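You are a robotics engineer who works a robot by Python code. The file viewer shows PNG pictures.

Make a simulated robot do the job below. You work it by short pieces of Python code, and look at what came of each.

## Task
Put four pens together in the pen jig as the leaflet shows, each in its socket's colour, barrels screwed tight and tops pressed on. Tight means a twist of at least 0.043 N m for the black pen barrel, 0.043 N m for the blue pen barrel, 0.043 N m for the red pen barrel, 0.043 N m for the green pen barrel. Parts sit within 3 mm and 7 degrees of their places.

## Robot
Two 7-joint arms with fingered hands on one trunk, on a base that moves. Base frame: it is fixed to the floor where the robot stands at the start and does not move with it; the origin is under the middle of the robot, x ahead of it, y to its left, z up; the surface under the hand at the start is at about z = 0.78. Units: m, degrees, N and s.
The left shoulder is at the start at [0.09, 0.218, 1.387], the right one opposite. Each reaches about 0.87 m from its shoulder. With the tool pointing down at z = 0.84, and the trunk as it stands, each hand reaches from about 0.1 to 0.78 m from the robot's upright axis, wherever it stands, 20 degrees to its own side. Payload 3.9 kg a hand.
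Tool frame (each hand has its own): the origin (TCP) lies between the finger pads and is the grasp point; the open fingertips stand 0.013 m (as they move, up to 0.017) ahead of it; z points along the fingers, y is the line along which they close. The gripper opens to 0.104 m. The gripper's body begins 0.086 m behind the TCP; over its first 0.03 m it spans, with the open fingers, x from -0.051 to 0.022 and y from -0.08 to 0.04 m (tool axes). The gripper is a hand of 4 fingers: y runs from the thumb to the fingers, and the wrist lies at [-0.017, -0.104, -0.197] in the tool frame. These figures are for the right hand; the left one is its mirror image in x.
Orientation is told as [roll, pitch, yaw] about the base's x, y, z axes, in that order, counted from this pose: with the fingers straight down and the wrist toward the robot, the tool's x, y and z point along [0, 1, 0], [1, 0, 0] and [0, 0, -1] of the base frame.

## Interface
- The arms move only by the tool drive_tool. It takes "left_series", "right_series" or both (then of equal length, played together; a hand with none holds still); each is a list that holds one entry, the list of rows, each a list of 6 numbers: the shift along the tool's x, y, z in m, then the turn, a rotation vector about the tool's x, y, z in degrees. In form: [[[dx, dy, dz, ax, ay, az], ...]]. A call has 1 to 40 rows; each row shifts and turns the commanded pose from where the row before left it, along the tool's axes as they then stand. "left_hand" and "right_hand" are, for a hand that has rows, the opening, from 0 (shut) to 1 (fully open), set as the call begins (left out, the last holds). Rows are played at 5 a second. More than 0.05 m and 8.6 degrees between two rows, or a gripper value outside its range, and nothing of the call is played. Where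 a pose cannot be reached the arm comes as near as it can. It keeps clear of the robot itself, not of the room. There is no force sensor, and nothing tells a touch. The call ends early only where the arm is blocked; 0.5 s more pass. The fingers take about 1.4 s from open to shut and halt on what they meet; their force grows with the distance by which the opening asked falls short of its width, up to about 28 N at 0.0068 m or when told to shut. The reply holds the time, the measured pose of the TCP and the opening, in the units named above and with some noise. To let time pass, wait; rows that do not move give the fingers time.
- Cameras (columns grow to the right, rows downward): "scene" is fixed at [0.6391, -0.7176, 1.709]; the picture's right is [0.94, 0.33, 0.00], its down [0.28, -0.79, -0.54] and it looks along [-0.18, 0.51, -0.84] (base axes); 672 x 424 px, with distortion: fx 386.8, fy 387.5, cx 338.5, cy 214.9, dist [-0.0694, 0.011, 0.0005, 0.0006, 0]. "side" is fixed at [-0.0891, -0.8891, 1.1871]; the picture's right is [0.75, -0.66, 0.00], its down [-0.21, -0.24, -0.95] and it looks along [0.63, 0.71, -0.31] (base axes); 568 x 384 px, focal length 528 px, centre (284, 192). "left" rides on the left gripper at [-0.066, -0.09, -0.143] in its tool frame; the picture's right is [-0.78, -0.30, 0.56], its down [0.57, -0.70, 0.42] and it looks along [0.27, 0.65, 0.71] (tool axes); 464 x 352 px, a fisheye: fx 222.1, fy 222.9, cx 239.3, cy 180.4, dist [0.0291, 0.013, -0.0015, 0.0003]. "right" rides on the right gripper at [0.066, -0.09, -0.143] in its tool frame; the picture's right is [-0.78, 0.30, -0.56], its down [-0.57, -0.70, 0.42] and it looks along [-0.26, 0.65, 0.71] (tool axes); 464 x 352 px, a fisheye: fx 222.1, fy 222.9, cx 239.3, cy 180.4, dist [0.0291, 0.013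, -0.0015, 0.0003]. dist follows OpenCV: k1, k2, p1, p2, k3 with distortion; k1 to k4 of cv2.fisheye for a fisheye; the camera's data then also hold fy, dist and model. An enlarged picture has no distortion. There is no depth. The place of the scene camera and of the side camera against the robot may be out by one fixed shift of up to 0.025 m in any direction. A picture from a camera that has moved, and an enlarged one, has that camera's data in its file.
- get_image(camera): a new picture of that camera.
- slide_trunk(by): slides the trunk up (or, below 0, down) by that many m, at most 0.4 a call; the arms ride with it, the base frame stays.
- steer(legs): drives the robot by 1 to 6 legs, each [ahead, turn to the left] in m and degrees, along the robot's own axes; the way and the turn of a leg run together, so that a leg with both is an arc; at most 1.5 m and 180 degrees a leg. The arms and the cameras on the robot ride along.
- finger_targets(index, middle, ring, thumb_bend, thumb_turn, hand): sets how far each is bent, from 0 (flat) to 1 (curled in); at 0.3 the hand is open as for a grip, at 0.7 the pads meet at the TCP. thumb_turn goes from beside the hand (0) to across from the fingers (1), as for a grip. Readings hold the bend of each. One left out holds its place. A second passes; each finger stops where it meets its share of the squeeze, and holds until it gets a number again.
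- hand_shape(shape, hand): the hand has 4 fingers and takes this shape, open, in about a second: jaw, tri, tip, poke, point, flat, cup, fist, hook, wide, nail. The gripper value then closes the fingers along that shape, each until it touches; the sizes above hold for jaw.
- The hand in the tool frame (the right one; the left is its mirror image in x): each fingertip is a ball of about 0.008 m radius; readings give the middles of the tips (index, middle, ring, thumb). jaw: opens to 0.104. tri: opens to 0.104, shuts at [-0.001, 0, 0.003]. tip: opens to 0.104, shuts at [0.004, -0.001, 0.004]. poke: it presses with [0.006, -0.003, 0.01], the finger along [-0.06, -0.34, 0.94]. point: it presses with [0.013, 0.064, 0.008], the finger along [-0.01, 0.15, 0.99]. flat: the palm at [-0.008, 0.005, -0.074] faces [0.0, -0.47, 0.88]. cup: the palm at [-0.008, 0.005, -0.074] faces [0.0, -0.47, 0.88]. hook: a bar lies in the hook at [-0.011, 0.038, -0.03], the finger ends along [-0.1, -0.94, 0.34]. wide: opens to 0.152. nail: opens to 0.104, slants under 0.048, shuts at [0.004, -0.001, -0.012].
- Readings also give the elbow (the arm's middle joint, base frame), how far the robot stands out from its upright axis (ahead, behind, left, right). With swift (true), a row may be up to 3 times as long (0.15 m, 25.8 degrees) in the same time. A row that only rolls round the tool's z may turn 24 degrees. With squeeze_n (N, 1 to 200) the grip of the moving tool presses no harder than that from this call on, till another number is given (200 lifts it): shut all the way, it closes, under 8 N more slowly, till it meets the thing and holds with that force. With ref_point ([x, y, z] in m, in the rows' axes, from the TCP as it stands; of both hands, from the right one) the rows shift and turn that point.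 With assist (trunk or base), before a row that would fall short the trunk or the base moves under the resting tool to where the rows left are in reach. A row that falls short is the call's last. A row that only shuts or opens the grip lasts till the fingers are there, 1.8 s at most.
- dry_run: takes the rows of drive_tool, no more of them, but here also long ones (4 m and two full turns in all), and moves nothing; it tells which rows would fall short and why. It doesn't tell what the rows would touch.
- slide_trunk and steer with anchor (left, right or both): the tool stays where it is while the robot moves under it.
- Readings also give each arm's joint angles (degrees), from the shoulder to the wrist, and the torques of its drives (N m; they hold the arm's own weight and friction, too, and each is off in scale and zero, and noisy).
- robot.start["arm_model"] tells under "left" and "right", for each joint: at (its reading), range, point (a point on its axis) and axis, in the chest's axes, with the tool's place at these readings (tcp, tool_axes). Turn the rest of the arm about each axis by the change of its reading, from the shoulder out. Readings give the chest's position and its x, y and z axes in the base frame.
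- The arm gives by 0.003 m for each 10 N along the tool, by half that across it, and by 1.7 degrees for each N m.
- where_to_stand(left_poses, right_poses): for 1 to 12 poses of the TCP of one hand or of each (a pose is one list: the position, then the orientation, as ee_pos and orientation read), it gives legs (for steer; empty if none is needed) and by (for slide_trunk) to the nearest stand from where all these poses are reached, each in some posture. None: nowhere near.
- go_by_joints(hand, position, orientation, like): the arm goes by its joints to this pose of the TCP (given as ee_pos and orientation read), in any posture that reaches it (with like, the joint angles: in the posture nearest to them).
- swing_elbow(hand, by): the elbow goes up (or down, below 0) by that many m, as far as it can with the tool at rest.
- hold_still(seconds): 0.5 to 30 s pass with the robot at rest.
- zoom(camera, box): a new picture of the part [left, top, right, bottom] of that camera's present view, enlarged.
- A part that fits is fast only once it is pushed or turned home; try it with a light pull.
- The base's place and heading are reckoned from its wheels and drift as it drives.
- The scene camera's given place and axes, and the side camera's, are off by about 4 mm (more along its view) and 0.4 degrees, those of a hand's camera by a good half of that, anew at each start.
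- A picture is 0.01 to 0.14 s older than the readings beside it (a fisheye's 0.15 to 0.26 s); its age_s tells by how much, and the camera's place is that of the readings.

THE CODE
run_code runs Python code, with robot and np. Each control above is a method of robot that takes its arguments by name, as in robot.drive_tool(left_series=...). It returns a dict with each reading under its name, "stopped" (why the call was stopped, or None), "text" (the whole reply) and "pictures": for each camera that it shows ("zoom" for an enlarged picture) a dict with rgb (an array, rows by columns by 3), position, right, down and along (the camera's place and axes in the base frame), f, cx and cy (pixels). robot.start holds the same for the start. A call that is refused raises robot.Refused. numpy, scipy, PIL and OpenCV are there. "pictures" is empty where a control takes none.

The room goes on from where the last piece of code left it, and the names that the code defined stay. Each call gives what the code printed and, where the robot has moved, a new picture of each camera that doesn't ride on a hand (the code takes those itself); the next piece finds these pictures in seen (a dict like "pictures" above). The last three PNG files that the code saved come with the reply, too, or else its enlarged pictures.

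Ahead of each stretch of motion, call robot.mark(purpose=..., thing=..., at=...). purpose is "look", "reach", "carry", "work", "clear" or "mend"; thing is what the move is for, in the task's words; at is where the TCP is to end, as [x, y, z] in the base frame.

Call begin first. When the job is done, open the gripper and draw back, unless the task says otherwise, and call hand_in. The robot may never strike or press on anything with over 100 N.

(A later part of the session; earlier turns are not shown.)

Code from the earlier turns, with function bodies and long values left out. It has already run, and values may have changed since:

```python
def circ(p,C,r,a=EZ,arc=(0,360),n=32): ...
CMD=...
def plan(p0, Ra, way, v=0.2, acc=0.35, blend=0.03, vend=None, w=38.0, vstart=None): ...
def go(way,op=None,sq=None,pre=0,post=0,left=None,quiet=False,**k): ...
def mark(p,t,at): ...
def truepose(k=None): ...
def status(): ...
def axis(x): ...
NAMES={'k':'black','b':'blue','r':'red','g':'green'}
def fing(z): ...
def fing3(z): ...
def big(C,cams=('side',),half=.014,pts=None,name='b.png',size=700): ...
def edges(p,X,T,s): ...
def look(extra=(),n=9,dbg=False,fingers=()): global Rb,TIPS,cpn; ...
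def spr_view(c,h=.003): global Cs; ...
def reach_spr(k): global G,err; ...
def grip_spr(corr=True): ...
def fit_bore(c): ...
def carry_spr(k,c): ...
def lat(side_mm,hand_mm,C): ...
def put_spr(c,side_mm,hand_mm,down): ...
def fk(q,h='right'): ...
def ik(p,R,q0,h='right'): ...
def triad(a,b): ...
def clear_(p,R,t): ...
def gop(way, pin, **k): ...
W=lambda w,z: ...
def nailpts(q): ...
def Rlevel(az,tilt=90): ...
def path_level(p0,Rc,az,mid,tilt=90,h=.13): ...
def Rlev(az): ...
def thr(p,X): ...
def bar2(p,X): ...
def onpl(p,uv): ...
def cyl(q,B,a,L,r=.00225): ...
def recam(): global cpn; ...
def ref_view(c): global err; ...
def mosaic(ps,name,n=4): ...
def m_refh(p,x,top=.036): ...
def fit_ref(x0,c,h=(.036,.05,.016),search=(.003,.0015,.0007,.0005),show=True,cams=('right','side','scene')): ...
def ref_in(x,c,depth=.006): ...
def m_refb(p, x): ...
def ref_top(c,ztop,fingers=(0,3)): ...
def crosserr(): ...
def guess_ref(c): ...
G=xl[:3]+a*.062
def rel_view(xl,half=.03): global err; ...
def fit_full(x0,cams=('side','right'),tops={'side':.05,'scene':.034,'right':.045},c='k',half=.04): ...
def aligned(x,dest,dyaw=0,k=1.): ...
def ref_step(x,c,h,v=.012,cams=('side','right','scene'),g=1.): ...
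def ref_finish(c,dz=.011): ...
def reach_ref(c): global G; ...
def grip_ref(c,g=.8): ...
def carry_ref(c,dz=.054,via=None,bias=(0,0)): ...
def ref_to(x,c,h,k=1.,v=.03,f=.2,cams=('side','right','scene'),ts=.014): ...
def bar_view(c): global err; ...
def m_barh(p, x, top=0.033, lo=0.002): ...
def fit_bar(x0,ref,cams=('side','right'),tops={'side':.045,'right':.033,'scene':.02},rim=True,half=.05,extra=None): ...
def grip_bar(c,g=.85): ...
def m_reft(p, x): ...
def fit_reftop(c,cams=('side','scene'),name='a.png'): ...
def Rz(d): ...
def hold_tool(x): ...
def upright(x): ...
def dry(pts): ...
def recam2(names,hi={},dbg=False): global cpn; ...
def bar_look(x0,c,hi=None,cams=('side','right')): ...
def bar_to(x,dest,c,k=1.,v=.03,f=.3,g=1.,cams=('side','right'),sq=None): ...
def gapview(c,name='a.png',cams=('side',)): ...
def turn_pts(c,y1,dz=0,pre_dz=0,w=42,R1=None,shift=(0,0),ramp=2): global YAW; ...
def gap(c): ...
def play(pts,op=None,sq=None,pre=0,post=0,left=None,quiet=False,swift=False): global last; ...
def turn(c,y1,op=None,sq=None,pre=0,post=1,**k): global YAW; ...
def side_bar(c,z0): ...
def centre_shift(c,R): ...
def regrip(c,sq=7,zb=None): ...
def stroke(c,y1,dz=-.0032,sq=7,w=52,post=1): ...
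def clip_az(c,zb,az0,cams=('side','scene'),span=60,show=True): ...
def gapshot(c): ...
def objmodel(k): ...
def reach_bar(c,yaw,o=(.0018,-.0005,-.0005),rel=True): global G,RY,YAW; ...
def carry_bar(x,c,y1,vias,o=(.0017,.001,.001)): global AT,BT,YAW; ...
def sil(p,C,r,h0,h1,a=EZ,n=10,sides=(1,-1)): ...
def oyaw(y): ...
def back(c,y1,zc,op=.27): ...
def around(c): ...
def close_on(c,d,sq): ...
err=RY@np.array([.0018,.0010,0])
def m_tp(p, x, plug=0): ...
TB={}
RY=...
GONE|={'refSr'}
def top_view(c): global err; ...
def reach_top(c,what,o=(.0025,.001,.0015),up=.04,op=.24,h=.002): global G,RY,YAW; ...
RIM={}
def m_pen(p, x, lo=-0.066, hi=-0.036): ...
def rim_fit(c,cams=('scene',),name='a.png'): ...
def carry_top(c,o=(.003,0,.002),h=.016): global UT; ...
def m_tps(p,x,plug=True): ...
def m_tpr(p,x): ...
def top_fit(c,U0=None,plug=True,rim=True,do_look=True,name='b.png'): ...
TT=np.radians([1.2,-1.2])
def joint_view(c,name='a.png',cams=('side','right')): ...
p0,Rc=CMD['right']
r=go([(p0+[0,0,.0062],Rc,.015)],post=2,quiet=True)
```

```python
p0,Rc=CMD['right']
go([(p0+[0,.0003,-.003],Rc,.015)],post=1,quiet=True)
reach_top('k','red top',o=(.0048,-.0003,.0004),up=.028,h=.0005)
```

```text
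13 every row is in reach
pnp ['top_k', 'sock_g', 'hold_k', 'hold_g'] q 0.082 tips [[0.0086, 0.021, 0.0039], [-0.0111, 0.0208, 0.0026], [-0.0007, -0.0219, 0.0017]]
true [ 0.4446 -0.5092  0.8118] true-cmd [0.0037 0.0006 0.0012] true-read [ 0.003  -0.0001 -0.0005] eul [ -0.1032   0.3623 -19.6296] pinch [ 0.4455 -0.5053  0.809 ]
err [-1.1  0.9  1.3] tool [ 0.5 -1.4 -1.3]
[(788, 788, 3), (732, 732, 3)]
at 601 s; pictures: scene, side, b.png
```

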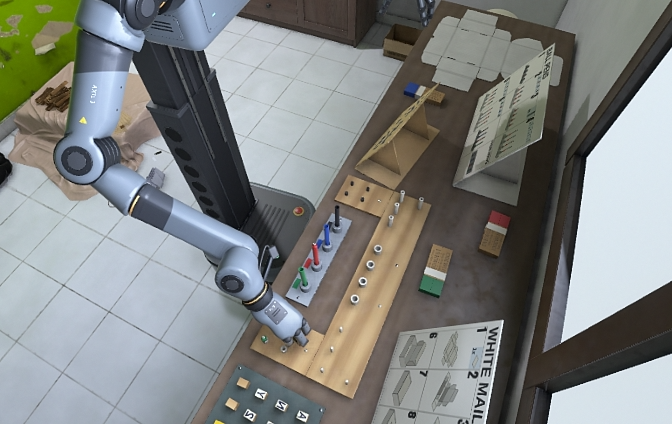

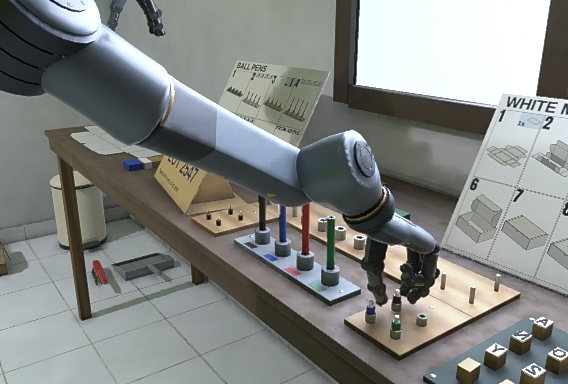

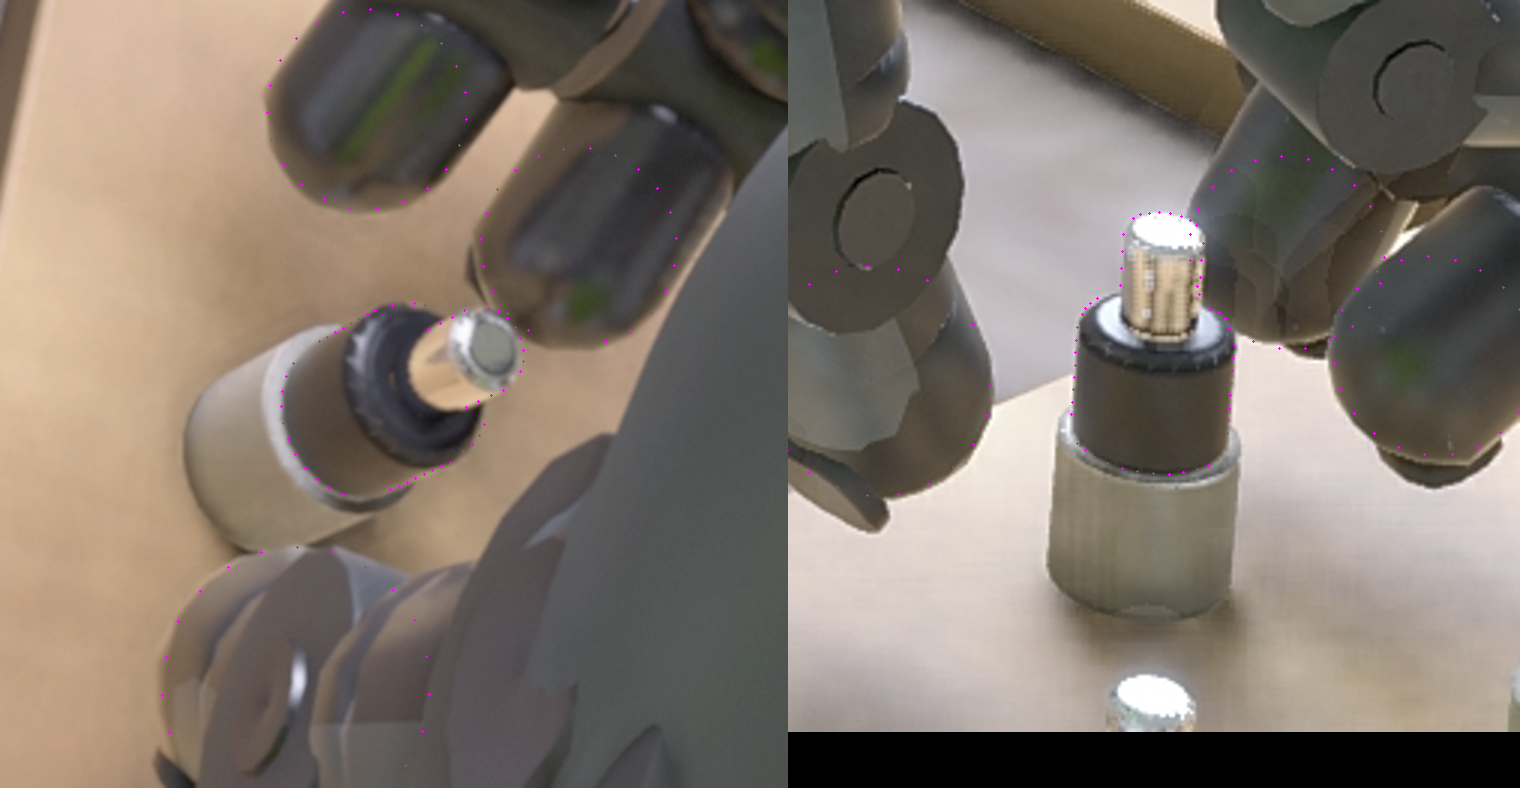

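```python
def grip_top(c,g=(.85,.85,1.15)):
    r=go([(CMD['right'][0]-np.array(g)*err,RY,.02)],op=0,sq=6,post=7);GONE.add('top_'+c)
    look(fingers=(0,1,3));p,R=status()
    print('ball z over underside',[round((p+R@TIPS[i]-TB[c])[2]*1e3,1) for i in(0,1,3)])
    big(G,cams=('right','side'),half=.022,size=700,pts=lambda z:np.vstack([fing3(z),m_tp(z,np.r_[TB[c],0,0])[0]]))
grip_top('k')
big(np.array([.441,-.305,.88]),cams=('scene',),half=.09,size=900,name='a.png')
```

```text
t 602.4 stop None pos [0.4448, -0.5092, 0.8103] cmd [ 0.4419 -0.5106  0.8091] ori [0.0, 0.2, -19.6] w 0.0023 tips [[0.0073, 0.0061, 0.0035], [-0.0103, 0.0082, 0.003], [-0.0306, -0.007, -0.0588], [-0.0003, -0.012, 0.0038]]
pnp ['sock_g', 'hold_k', 'hold_g'] q 0.069 tips [[0.0071, 0.0063, 0.0033], [-0.0104, 0.0083, 0.003], [-0.0003, -0.0119, 0.0038]]
true [ 0.4464 -0.5098  0.8097] true-cmd [0.0045 0.0008 0.0006] true-read [ 0.0016 -0.0006 -0.0006] eul [ -0.1144   0.2545 -19.5266] pinch [ 0.4448 -0.5057  0.8061]
ball z over underside [np.float64(5.1), np.float64(5.4), np.float64(4.8)]
[(628, 628, 3), (768, 768, 3)]
[(884, 884, 3)]
at 602 s; pictures: scene, side, b.png, a.png
```

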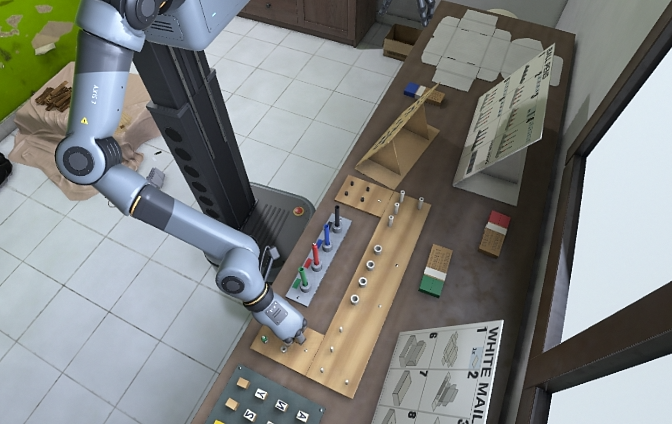

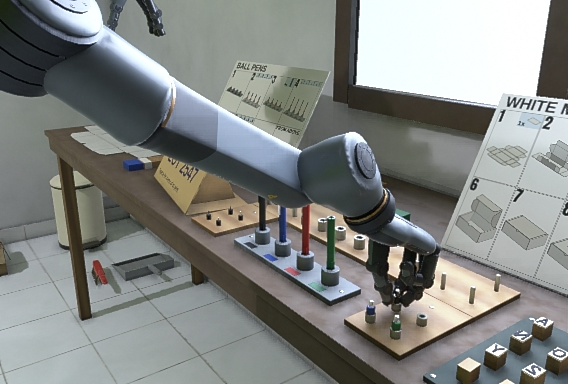

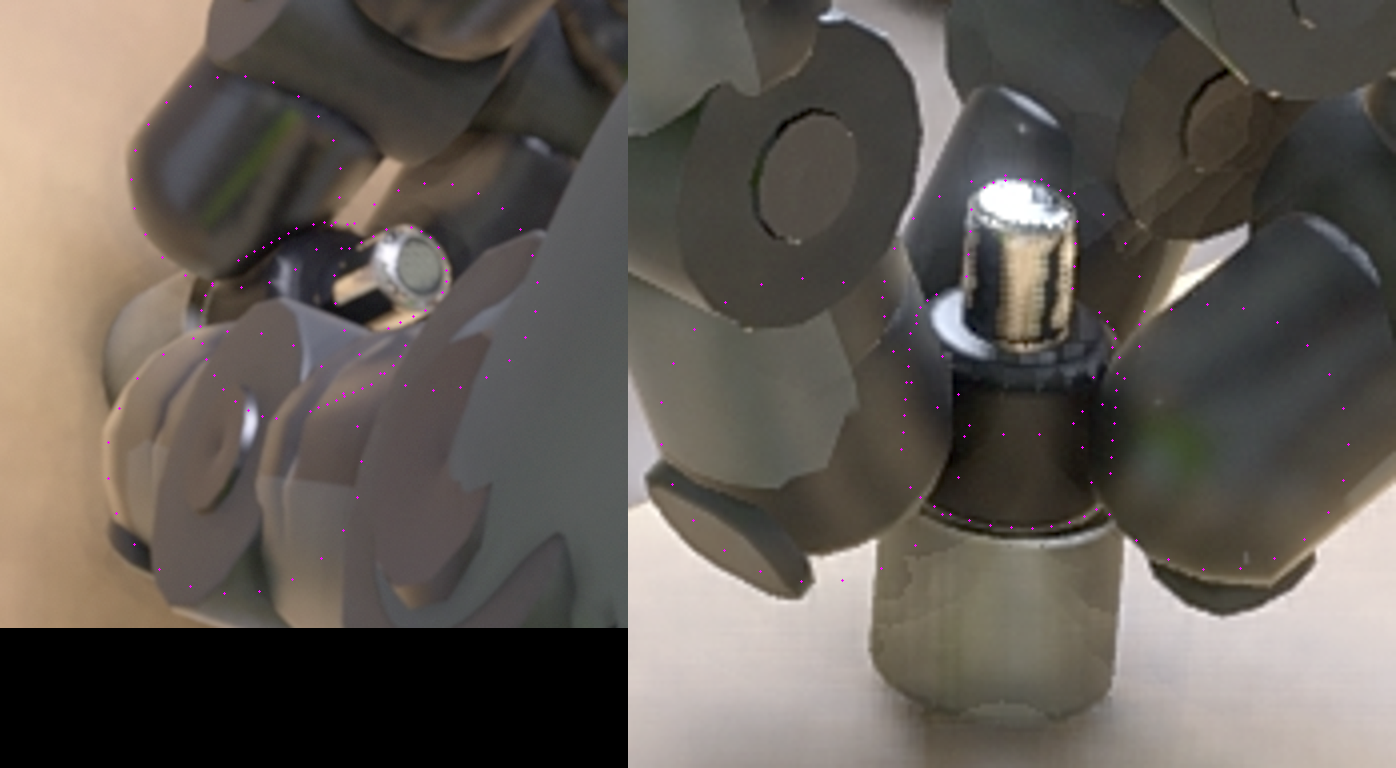

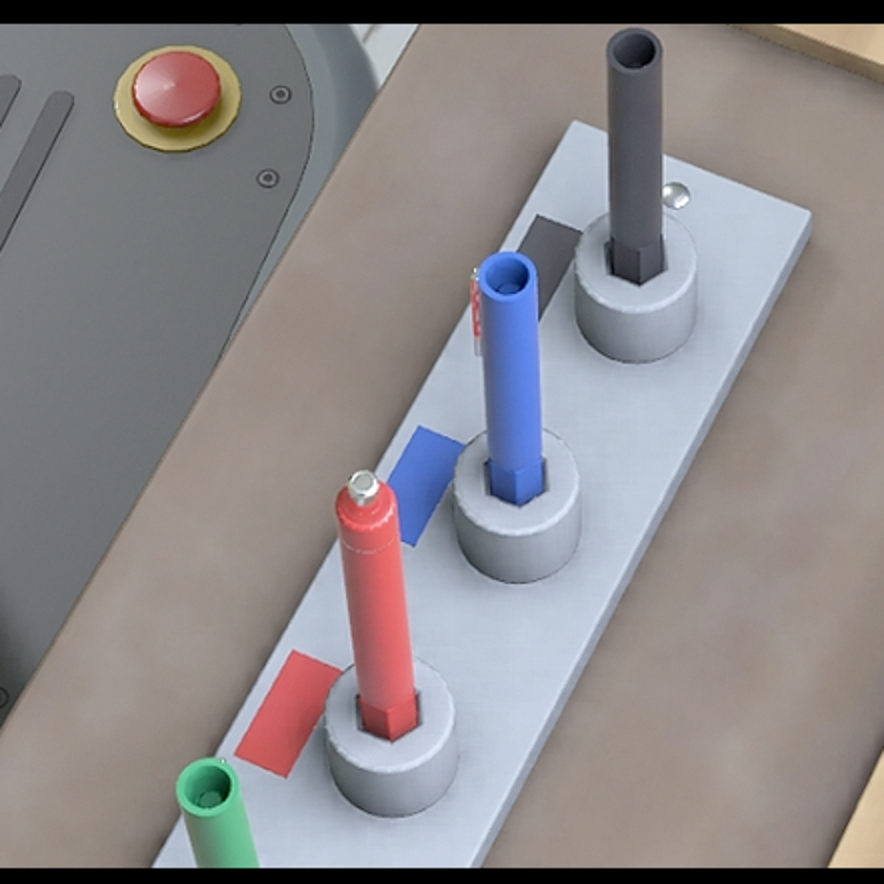

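```python
def carry_top(c,o=(.0025,-.001,.0008),h=.011,zt=.937):
    global UT,TT
    p,R=truepose();UT=R.T@(TB[c]-p);print('underside in tool',(UT*1e3).round(1));TT=np.zeros(2)
    p0,Rc=CMD['right'];B0=p0+Rc@UT;D=RIM[c][:3]+[0,0,h]-np.array(o)
    f=lambda yy:np.r_[np.interp(yy,[B0[1],D[1]],[B0[0],D[0]]),yy,zt]
    way=[(B0+[0,0,.012],Rc,.04),(np.r_[B0[:2],zt-.05],Rc,.16),(f(-.455),Rc),(np.r_[D[:2],zt],Rc),(D,Rc,.04)]
    pts=[(P-R@UT,R) for P,R in plan(B0,Rc,way,v=.18,acc=.3,blend=.02)]
    if not dry(pts):return None,None
    mark('carry',NAMES[c]+' top',pts[-1][0]-[0,0,h]);play(pts,post=2,quiet=True)
    x,y=top_fit(c);status();return x,y
RIM['k'],_=rim_fit('k')
x,y=carry_top('k',o=(.0018,0,.0015),h=.012)
```

```text
k rim [-0.5  0.4  0. ] tilt [-0.3  0.4] 0.076
underside in tool [-1.8  0.3  8.5]
19 every row is in reach
pnp ['sock_k', 'spr2', 'spr1', 'spr4', 'spr3', 'hold_r'] q 0.082 tips [[0.0073, 0.0063, 0.0033], [-0.0111, 0.0076, 0.0039], [-0.0002, -0.012, 0.0037]]
q 0.082 rim moved [ 0.1 -0.2  0.2] underside-rim [-0.4 -1.7 11.3] plug-rim [-0.4 -1.7  6.3] tilt [ 0.  -0.6] in tool [-2.4  1.   9.6]
true [ 0.4491 -0.2117  0.9182] true-cmd [ 0.0011 -0.0011  0.0022] true-read [ 0.001  -0.0012 -0.    ] eul [ -0.209    0.3063 -19.6393] pinch [ 0.4476 -0.2074  0.9147]
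at 607 s; pictures: scene, side, b.png
```

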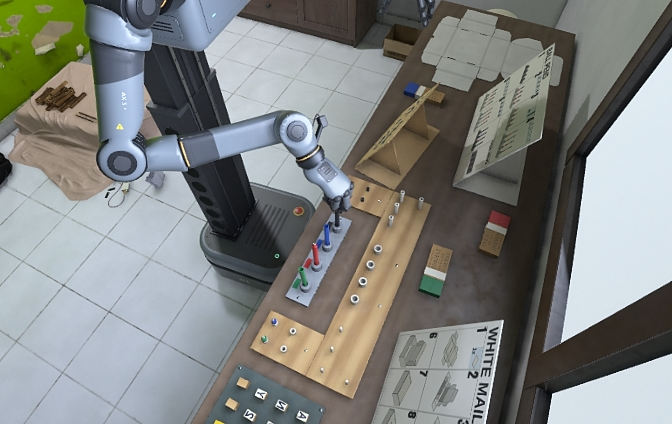

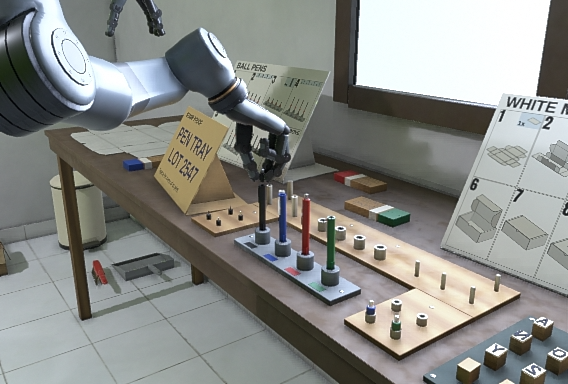

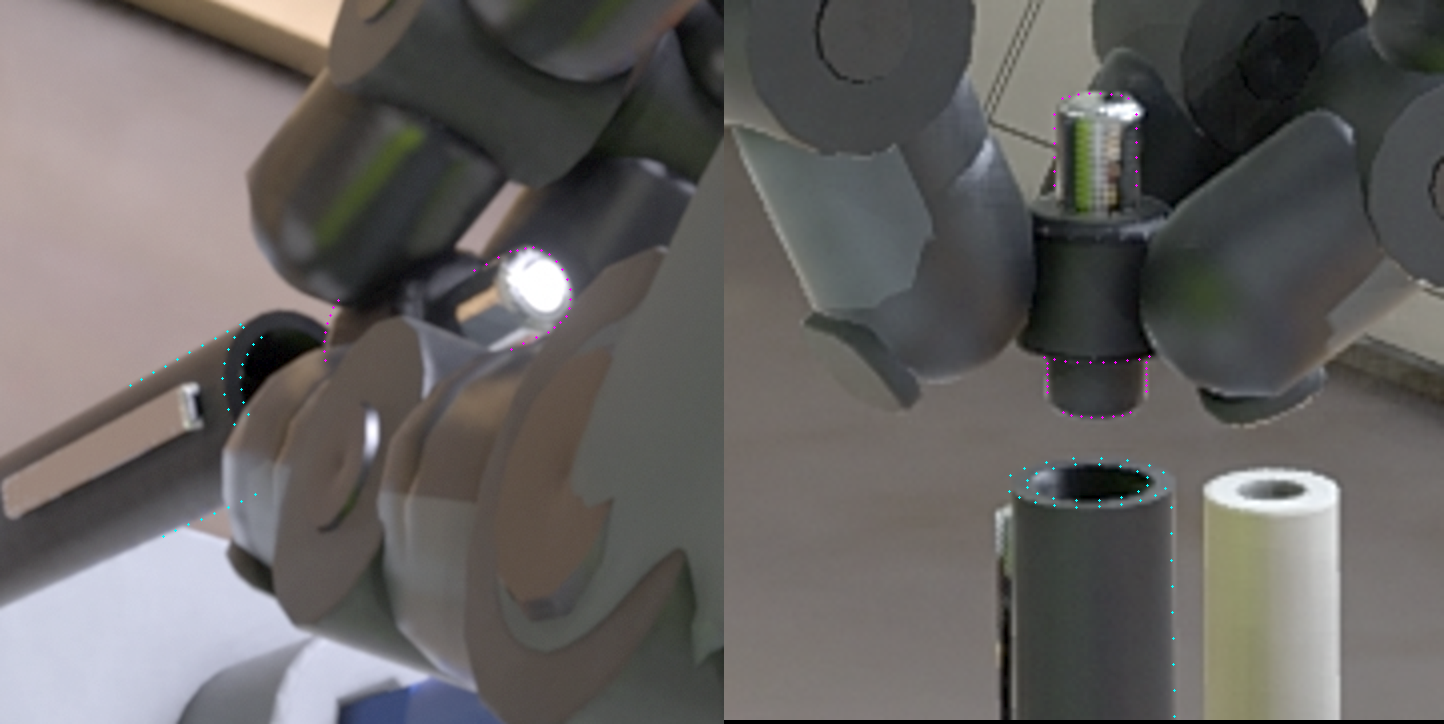

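```python
def top_centre(c,x,y,g=.8,h=.0015):
    global UT
    RIM[c][:3]=y;p,R=truepose();UT=.5*UT+.5*R.T@(x[:3]-p)
    p0,Rc=CMD['right'];d=y-(x[:3]-axis(x)*.005)
    go([(p0+[g*d[0],g*d[1],(d[2]+h)*.4],Rc,.02),(p0+[g*d[0],g*d[1],d[2]+h],Rc,.02)],post=2,blend=.002,quiet=True)
    return top_fit(c)
x,y=top_centre('k',x,y,g=.75)
```

```text
pnp ['sock_k', 'spr2', 'spr1', 'spr4', 'spr3', 'hold_r'] q 0.069 tips [[0.0072, 0.0062, 0.0033], [-0.0111, 0.0076, 0.0041], [-0.0003, -0.012, 0.0037]]
q 0.103 rim moved [-0.3 -0.  -0.1] underside-rim [ 0.1 -0.4  6.2] plug-rim [ 0.1 -0.4  1.2] tilt [ 0.1 -0.2] in tool [-2.3  0.6  9. ]
at 608 s; pictures: scene, side, b.png
```

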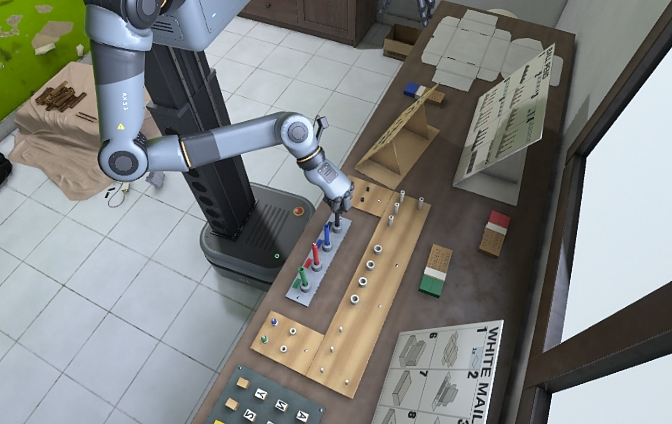

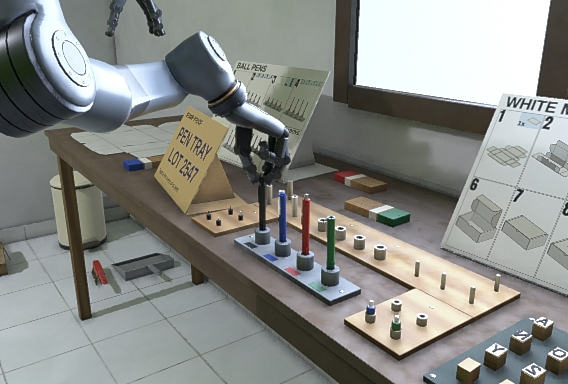

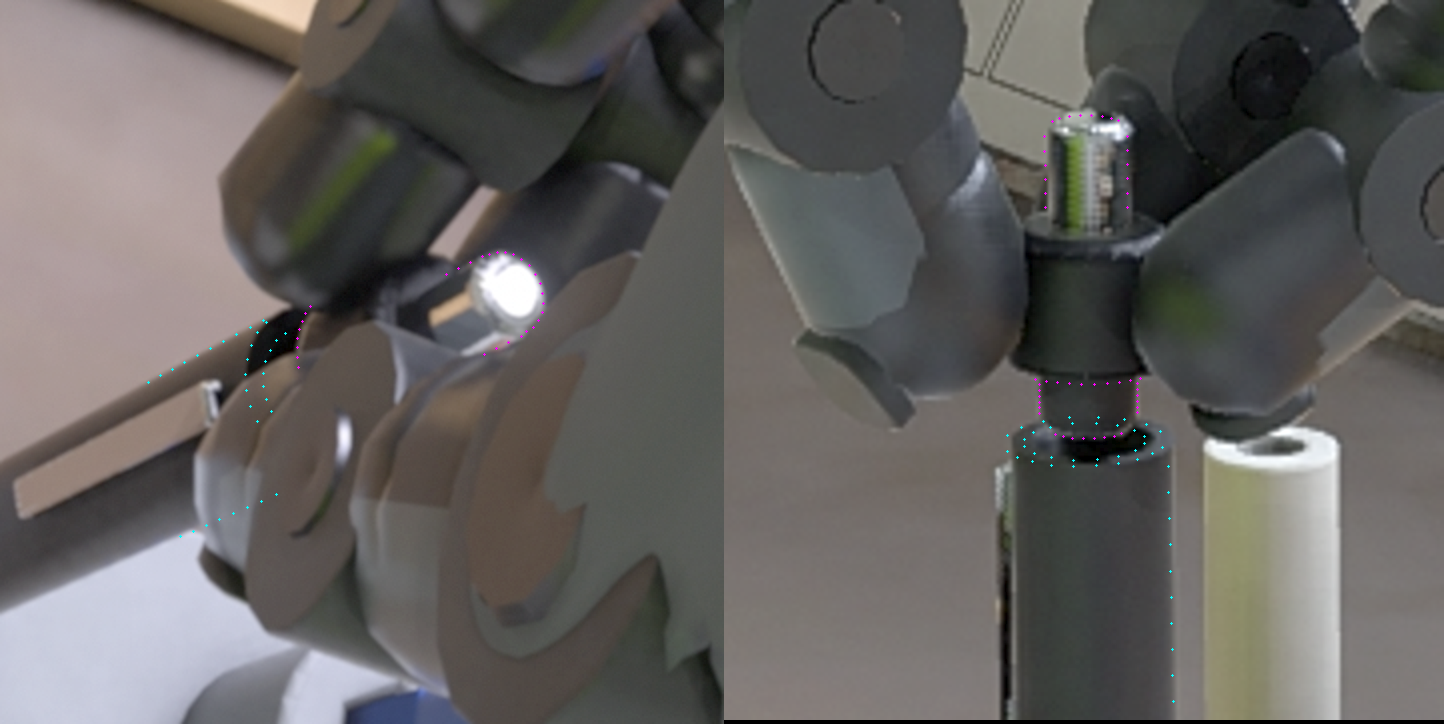

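```python
p0,Rc=CMD['right']
mark('work','black top',p0-[0,0,.013])
r=go([(p0+[.0001,0,-.006],Rc,.012)],post=2,quiet=True)
look(['sock_k'],fingers=(0,1,3));status();print(r['right_fingertips'],r['right_joint torques'])
joint_view('k')
```

```text
pnp ['sock_k', 'spr2', 'spr1', 'spr4', 'spr3', 'hold_r'] q 0.063 tips [[0.0072, 0.0063, 0.0034], [-0.0111, 0.0075, 0.0041], [-0.0003, -0.0119, 0.0038]]
true [ 0.4495 -0.2102  0.9071] true-cmd [ 0.0011 -0.0009  0.0019] true-read [0.0008 0.0007 0.0004] eul [ -0.0676   0.2951 -19.6618] pinch [ 0.448  -0.206   0.9035]
[[0.0073, 0.0061, 0.0035], [-0.0111, 0.0076, 0.004], [-0.0295, -0.0061, -0.0627], [-0.0003, -0.012, 0.0038]] [4.17, 2.21, 4.4, 7.46, -1.23, 0.07, -0.01]
[(812, 812, 3), (708, 708, 3)]
at 609 s; pictures: scene, side, a.png
```

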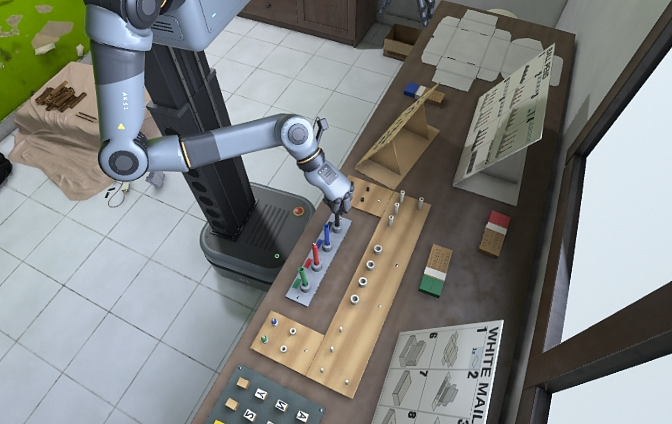

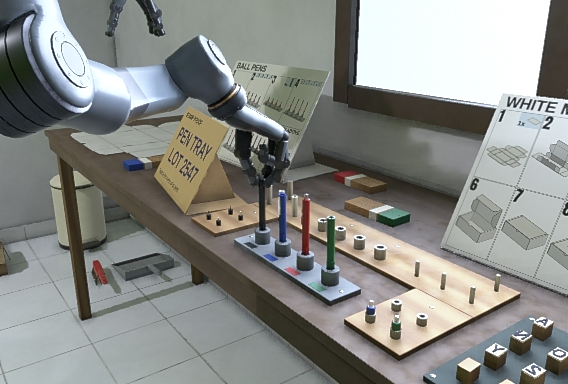

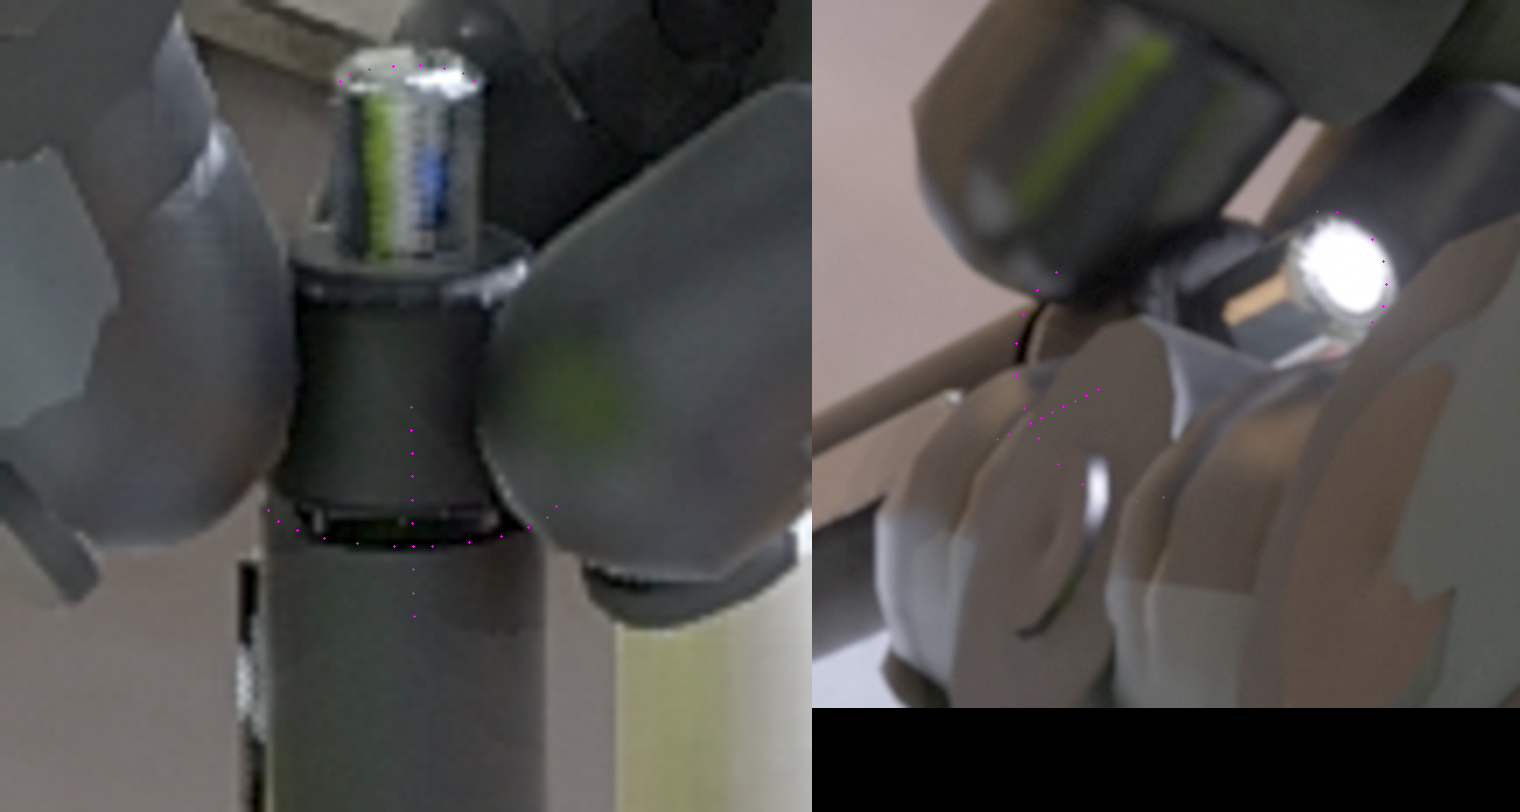

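```python
def press(c,d=.007,sh=(0,0)):
    p0,Rc=CMD['right']
    r=go([(p0+[sh[0],sh[1],-d],Rc,.01)],op=0,sq=16,pre=1,post=2,quiet=True)
    look(['sock_'+c],fingers=(0,1,3));status();print(r['right_fingertips'],r['right_joint torques'])
    joint_view(c);gapview(c,name='c.png')
def pull(c,d=.0082):
    p0,Rc=CMD['right']
    r=go([(p0+[0,0,d],Rc,.015)],post=2,quiet=True)
    look(['sock_'+c],fingers=(0,1,3));status();print(r['right_fingertips'],r['right_joint torques'])
    joint_view(c);gapview(c,name='c.png')
press('k')
```

```text
pnp ['sock_k', 'spr2', 'spr1', 'spr4', 'spr3', 'hold_r'] q 0.089 tips [[0.0069, 0.0054, 0.0041], [-0.0109, 0.0078, 0.0031], [-0.0004, -0.0108, 0.0014]]
true [ 0.4498 -0.2097  0.9039] true-cmd [ 0.0014 -0.0004  0.0057] true-read [ 0.001  -0.0007 -0.0014] eul [  0.0333  -0.0909 -19.6909] pinch [ 0.4483 -0.2058  0.9011]
[[0.007, 0.0051, 0.0044], [-0.0108, 0.0079, 0.003], [-0.0303, -0.0041, -0.0638], [-0.0004, -0.0108, 0.0014]] [2.11, 2.14, 2.48, 4.82, -0.16, -0.25, -0.06]
[(812, 812, 3), (714, 714, 3)]
[(640, 640, 3)]
at 610 s; pictures: scene, side, a.png, c.png
```

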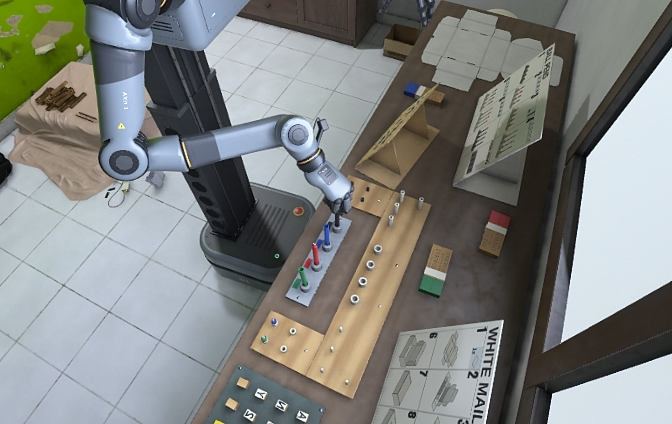

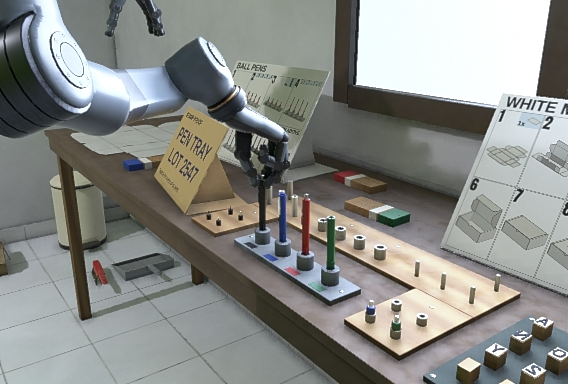

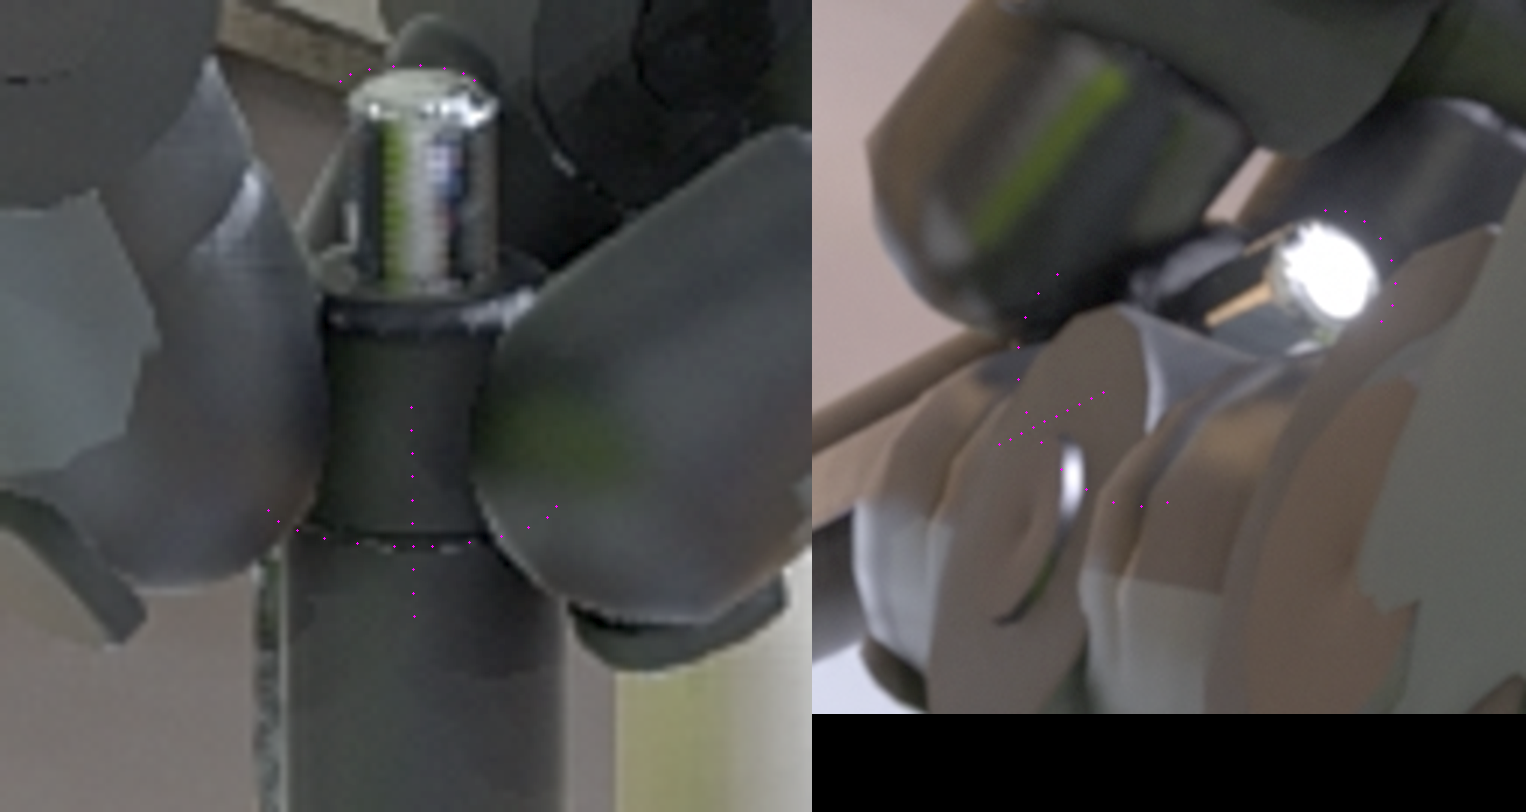

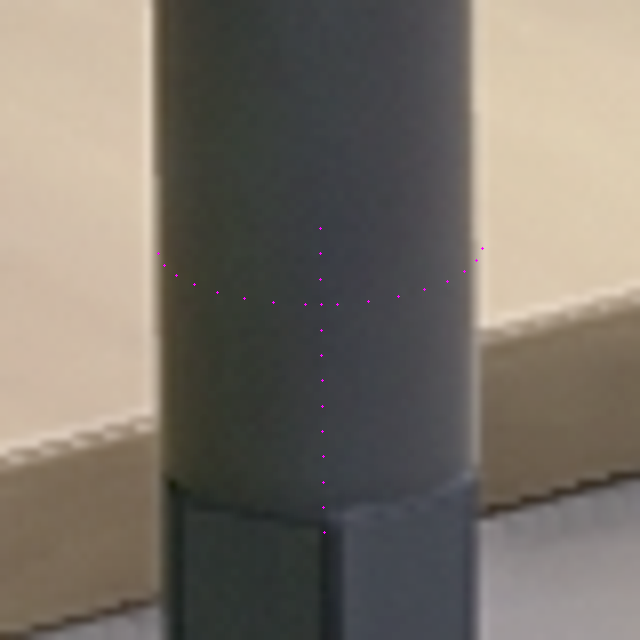

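```python
pull('k',.0078)
```

```text
pnp ['sock_k', 'spr2', 'spr1', 'spr4', 'spr3', 'hold_r'] q 0.072 tips [[0.007, 0.0059, 0.004], [-0.0113, 0.0084, 0.0038], [-0.0004, -0.0112, 0.0036]]
true [ 0.4488 -0.2107  0.9071] true-cmd [ 0.0004 -0.0014  0.0011] true-read [ 0.0019 -0.0002  0.0002] eul [ -0.1492   0.3935 -19.7084] pinch [ 0.4474 -0.2067  0.9033]
[[0.007, 0.0056, 0.0042], [-0.0113, 0.0084, 0.0038], [-0.0301, -0.0039, -0.0653], [-0.0004, -0.0112, 0.0036]] [4.94, 2.84, 4.74, 7.69, -1.27, 0.26, 0.01]
[(812, 812, 3), (714, 714, 3)]
[(640, 640, 3)]
at 611 s; pictures: scene, side, a.png, c.png
```

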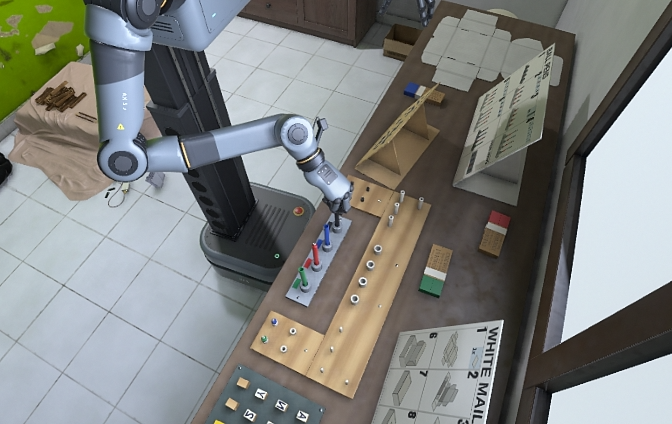

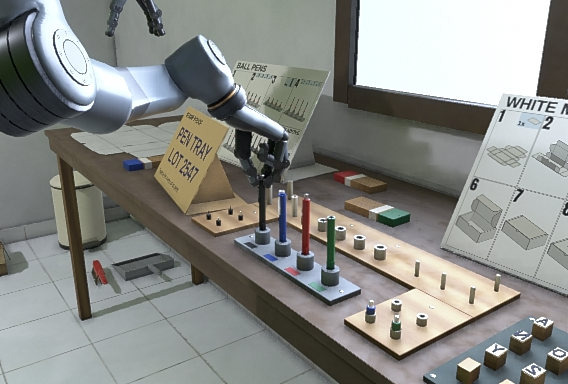

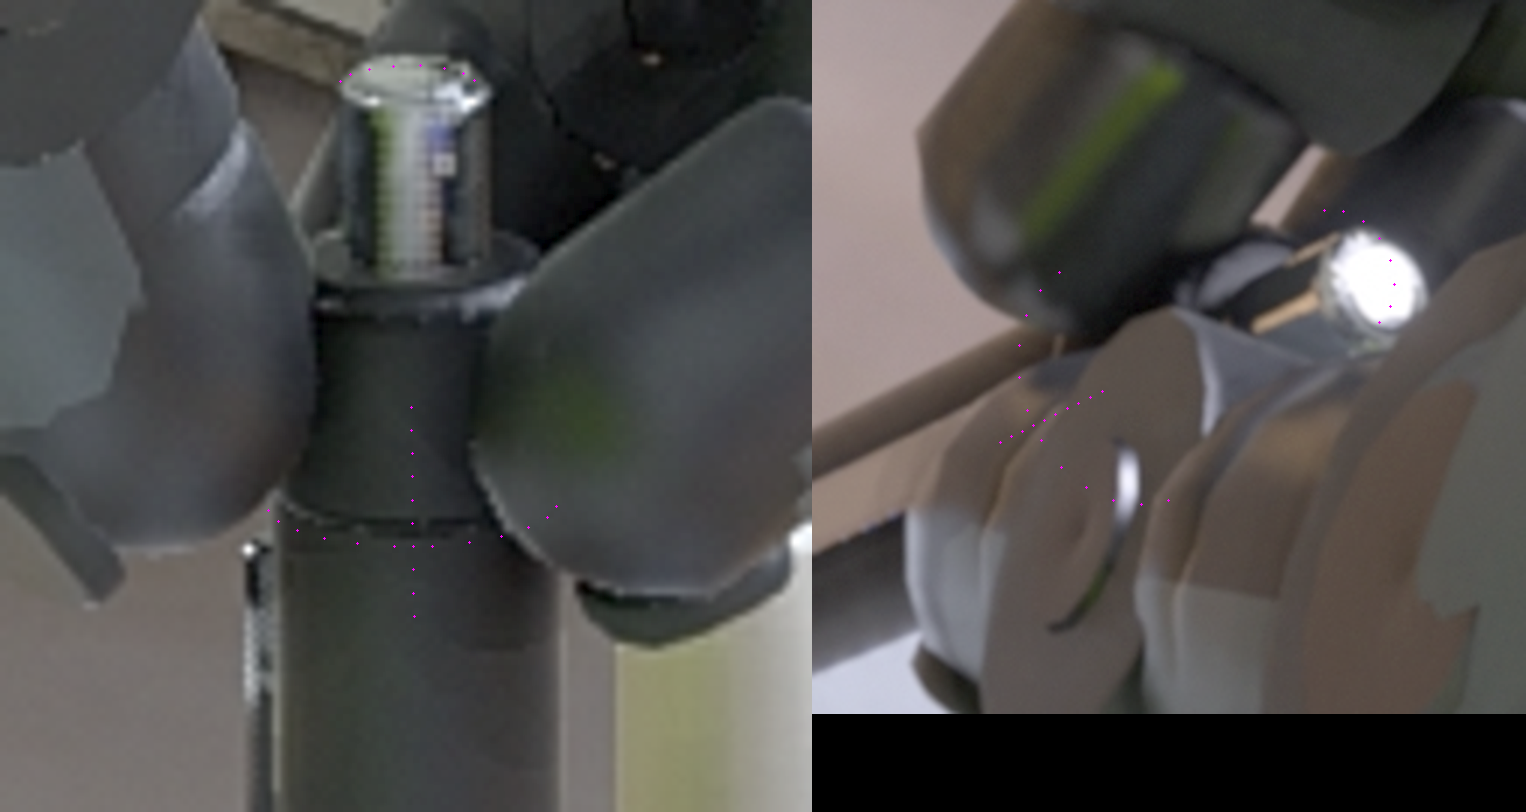

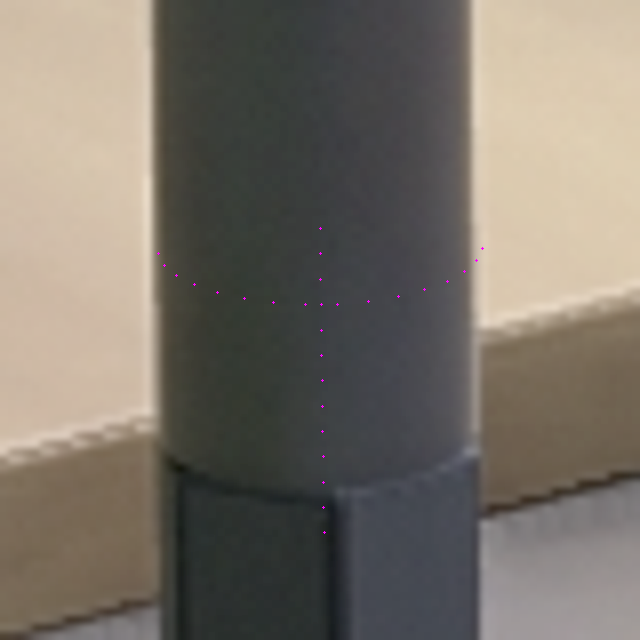

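```python
p0,Rc=CMD['right']
go([(p0+[.0003,.0002,-.002],Rc,.015)],post=1,quiet=True)
reach_top('b','black top',o=(.0042,.0004,.0008),up=.037,h=.0005)
```

```text
17 every row is in reach
pnp ['top_b', 'sock_g', 'sock_r', 'hold_k', 'hold_g', 'hold_b'] q 0.099 tips [[0.0089, 0.0212, 0.0038], [-0.0108, 0.0201, 0.0034], [0.0001, -0.0207, 0.0015]]
true [ 0.3969 -0.5067  0.8105] true-cmd [ 0.0048 -0.0009  0.0003] true-read [ 0.0027 -0.0003 -0.0007] eul [ -0.0282   0.3168 -19.5605] pinch [ 0.3987 -0.5026  0.8079]
err [ 0.6 -1.3  0. ] tool [-1.  1. -0.]
[(792, 792, 3), (756, 756, 3)]
at 617 s; pictures: scene, side, b.png
```

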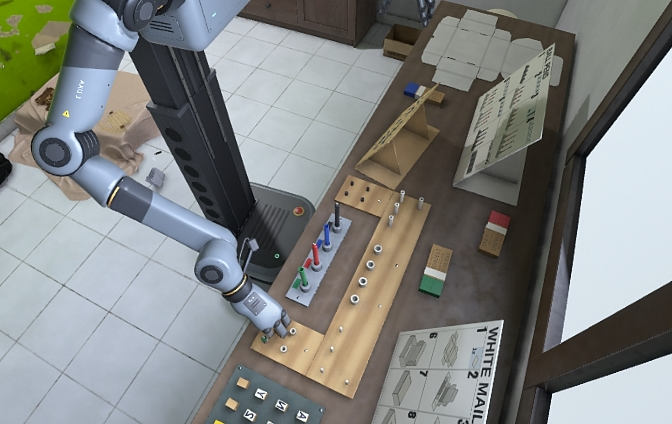

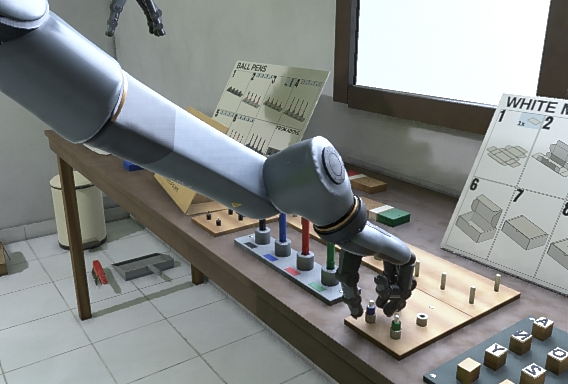

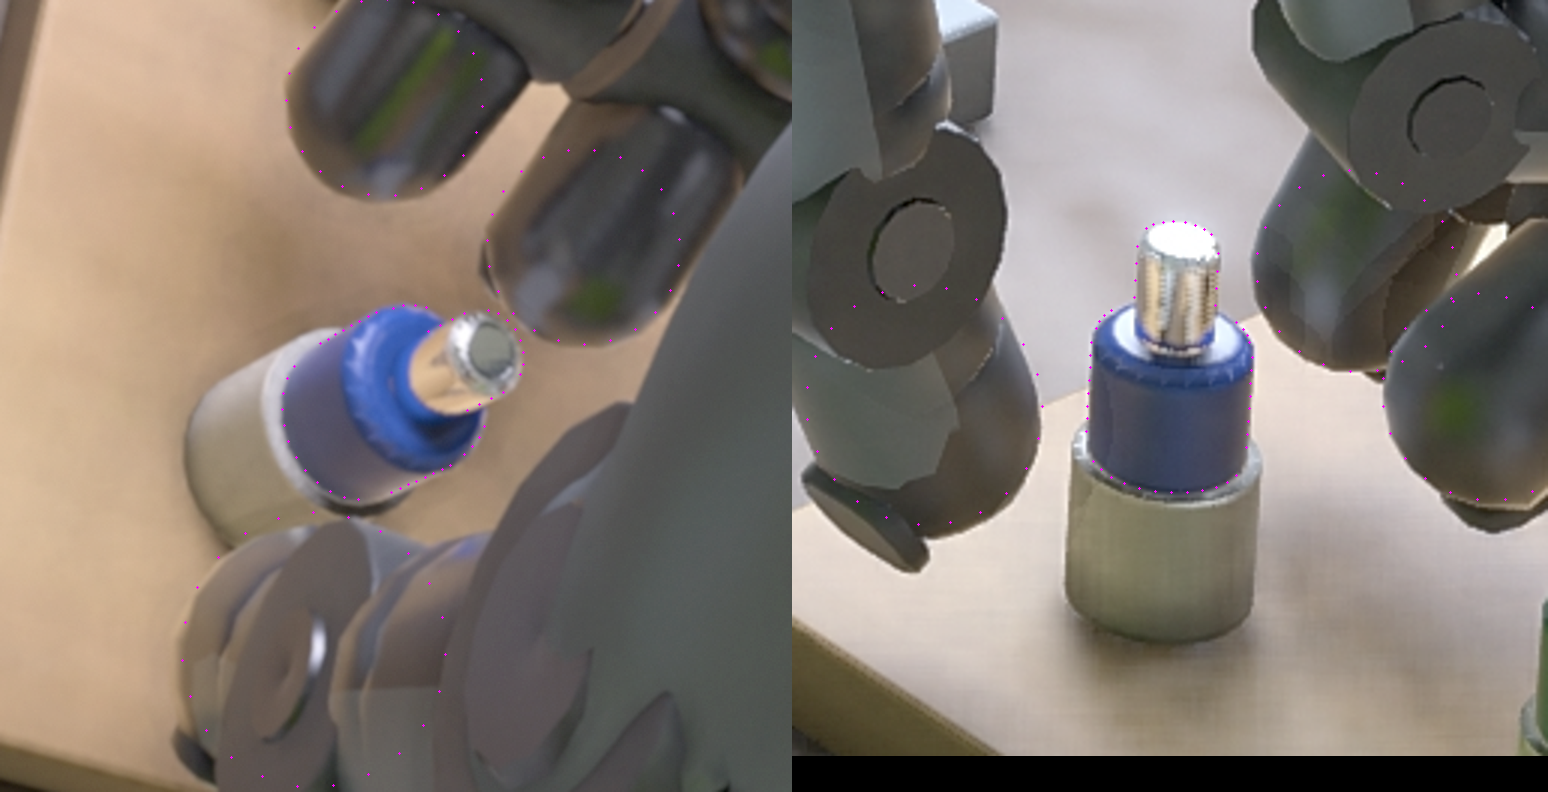

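```python
grip_top('b',g=(.7,.7,1))
RIM['b'],ims=rim_fit('b')
big(np.array([.441,-.28,.89]),cams=('scene',),half=.09,size=900,name='a.png')
```

```text
t 619.6 stop None pos [0.3949, -0.5045, 0.8106] cmd [ 0.3916 -0.5049  0.8102] ori [0.1, 0.3, -19.7] w 0.0031 tips [[0.0073, 0.0084, 0.0039], [-0.0111, 0.008, 0.0044], [-0.0301, -0.0057, -0.062], [-0.0003, -0.0122, 0.0032]]
pnp ['sock_g', 'sock_r', 'hold_k', 'hold_g', 'hold_b'] q 0.08 tips [[0.0072, 0.0084, 0.004], [-0.0111, 0.0081, 0.0044], [-0.0001, -0.0123, 0.0029]]
true [ 0.3961 -0.5059  0.8112] true-cmd [ 0.0045 -0.001   0.001 ] true-read [ 0.0012 -0.0014  0.0006] eul [ -0.1803   0.405  -19.6432] pinch [ 0.3955 -0.5019  0.8077]
ball z over underside [np.float64(6.1), np.float64(5.7), np.float64(7.3)]
[(628, 628, 3), (792, 792, 3)]
b rim [-0.3  1.5  0. ] tilt [-0.2  1.1] 0.078
[(880, 880, 3)]
at 620 s; pictures: scene, side, b.png, a.png
```

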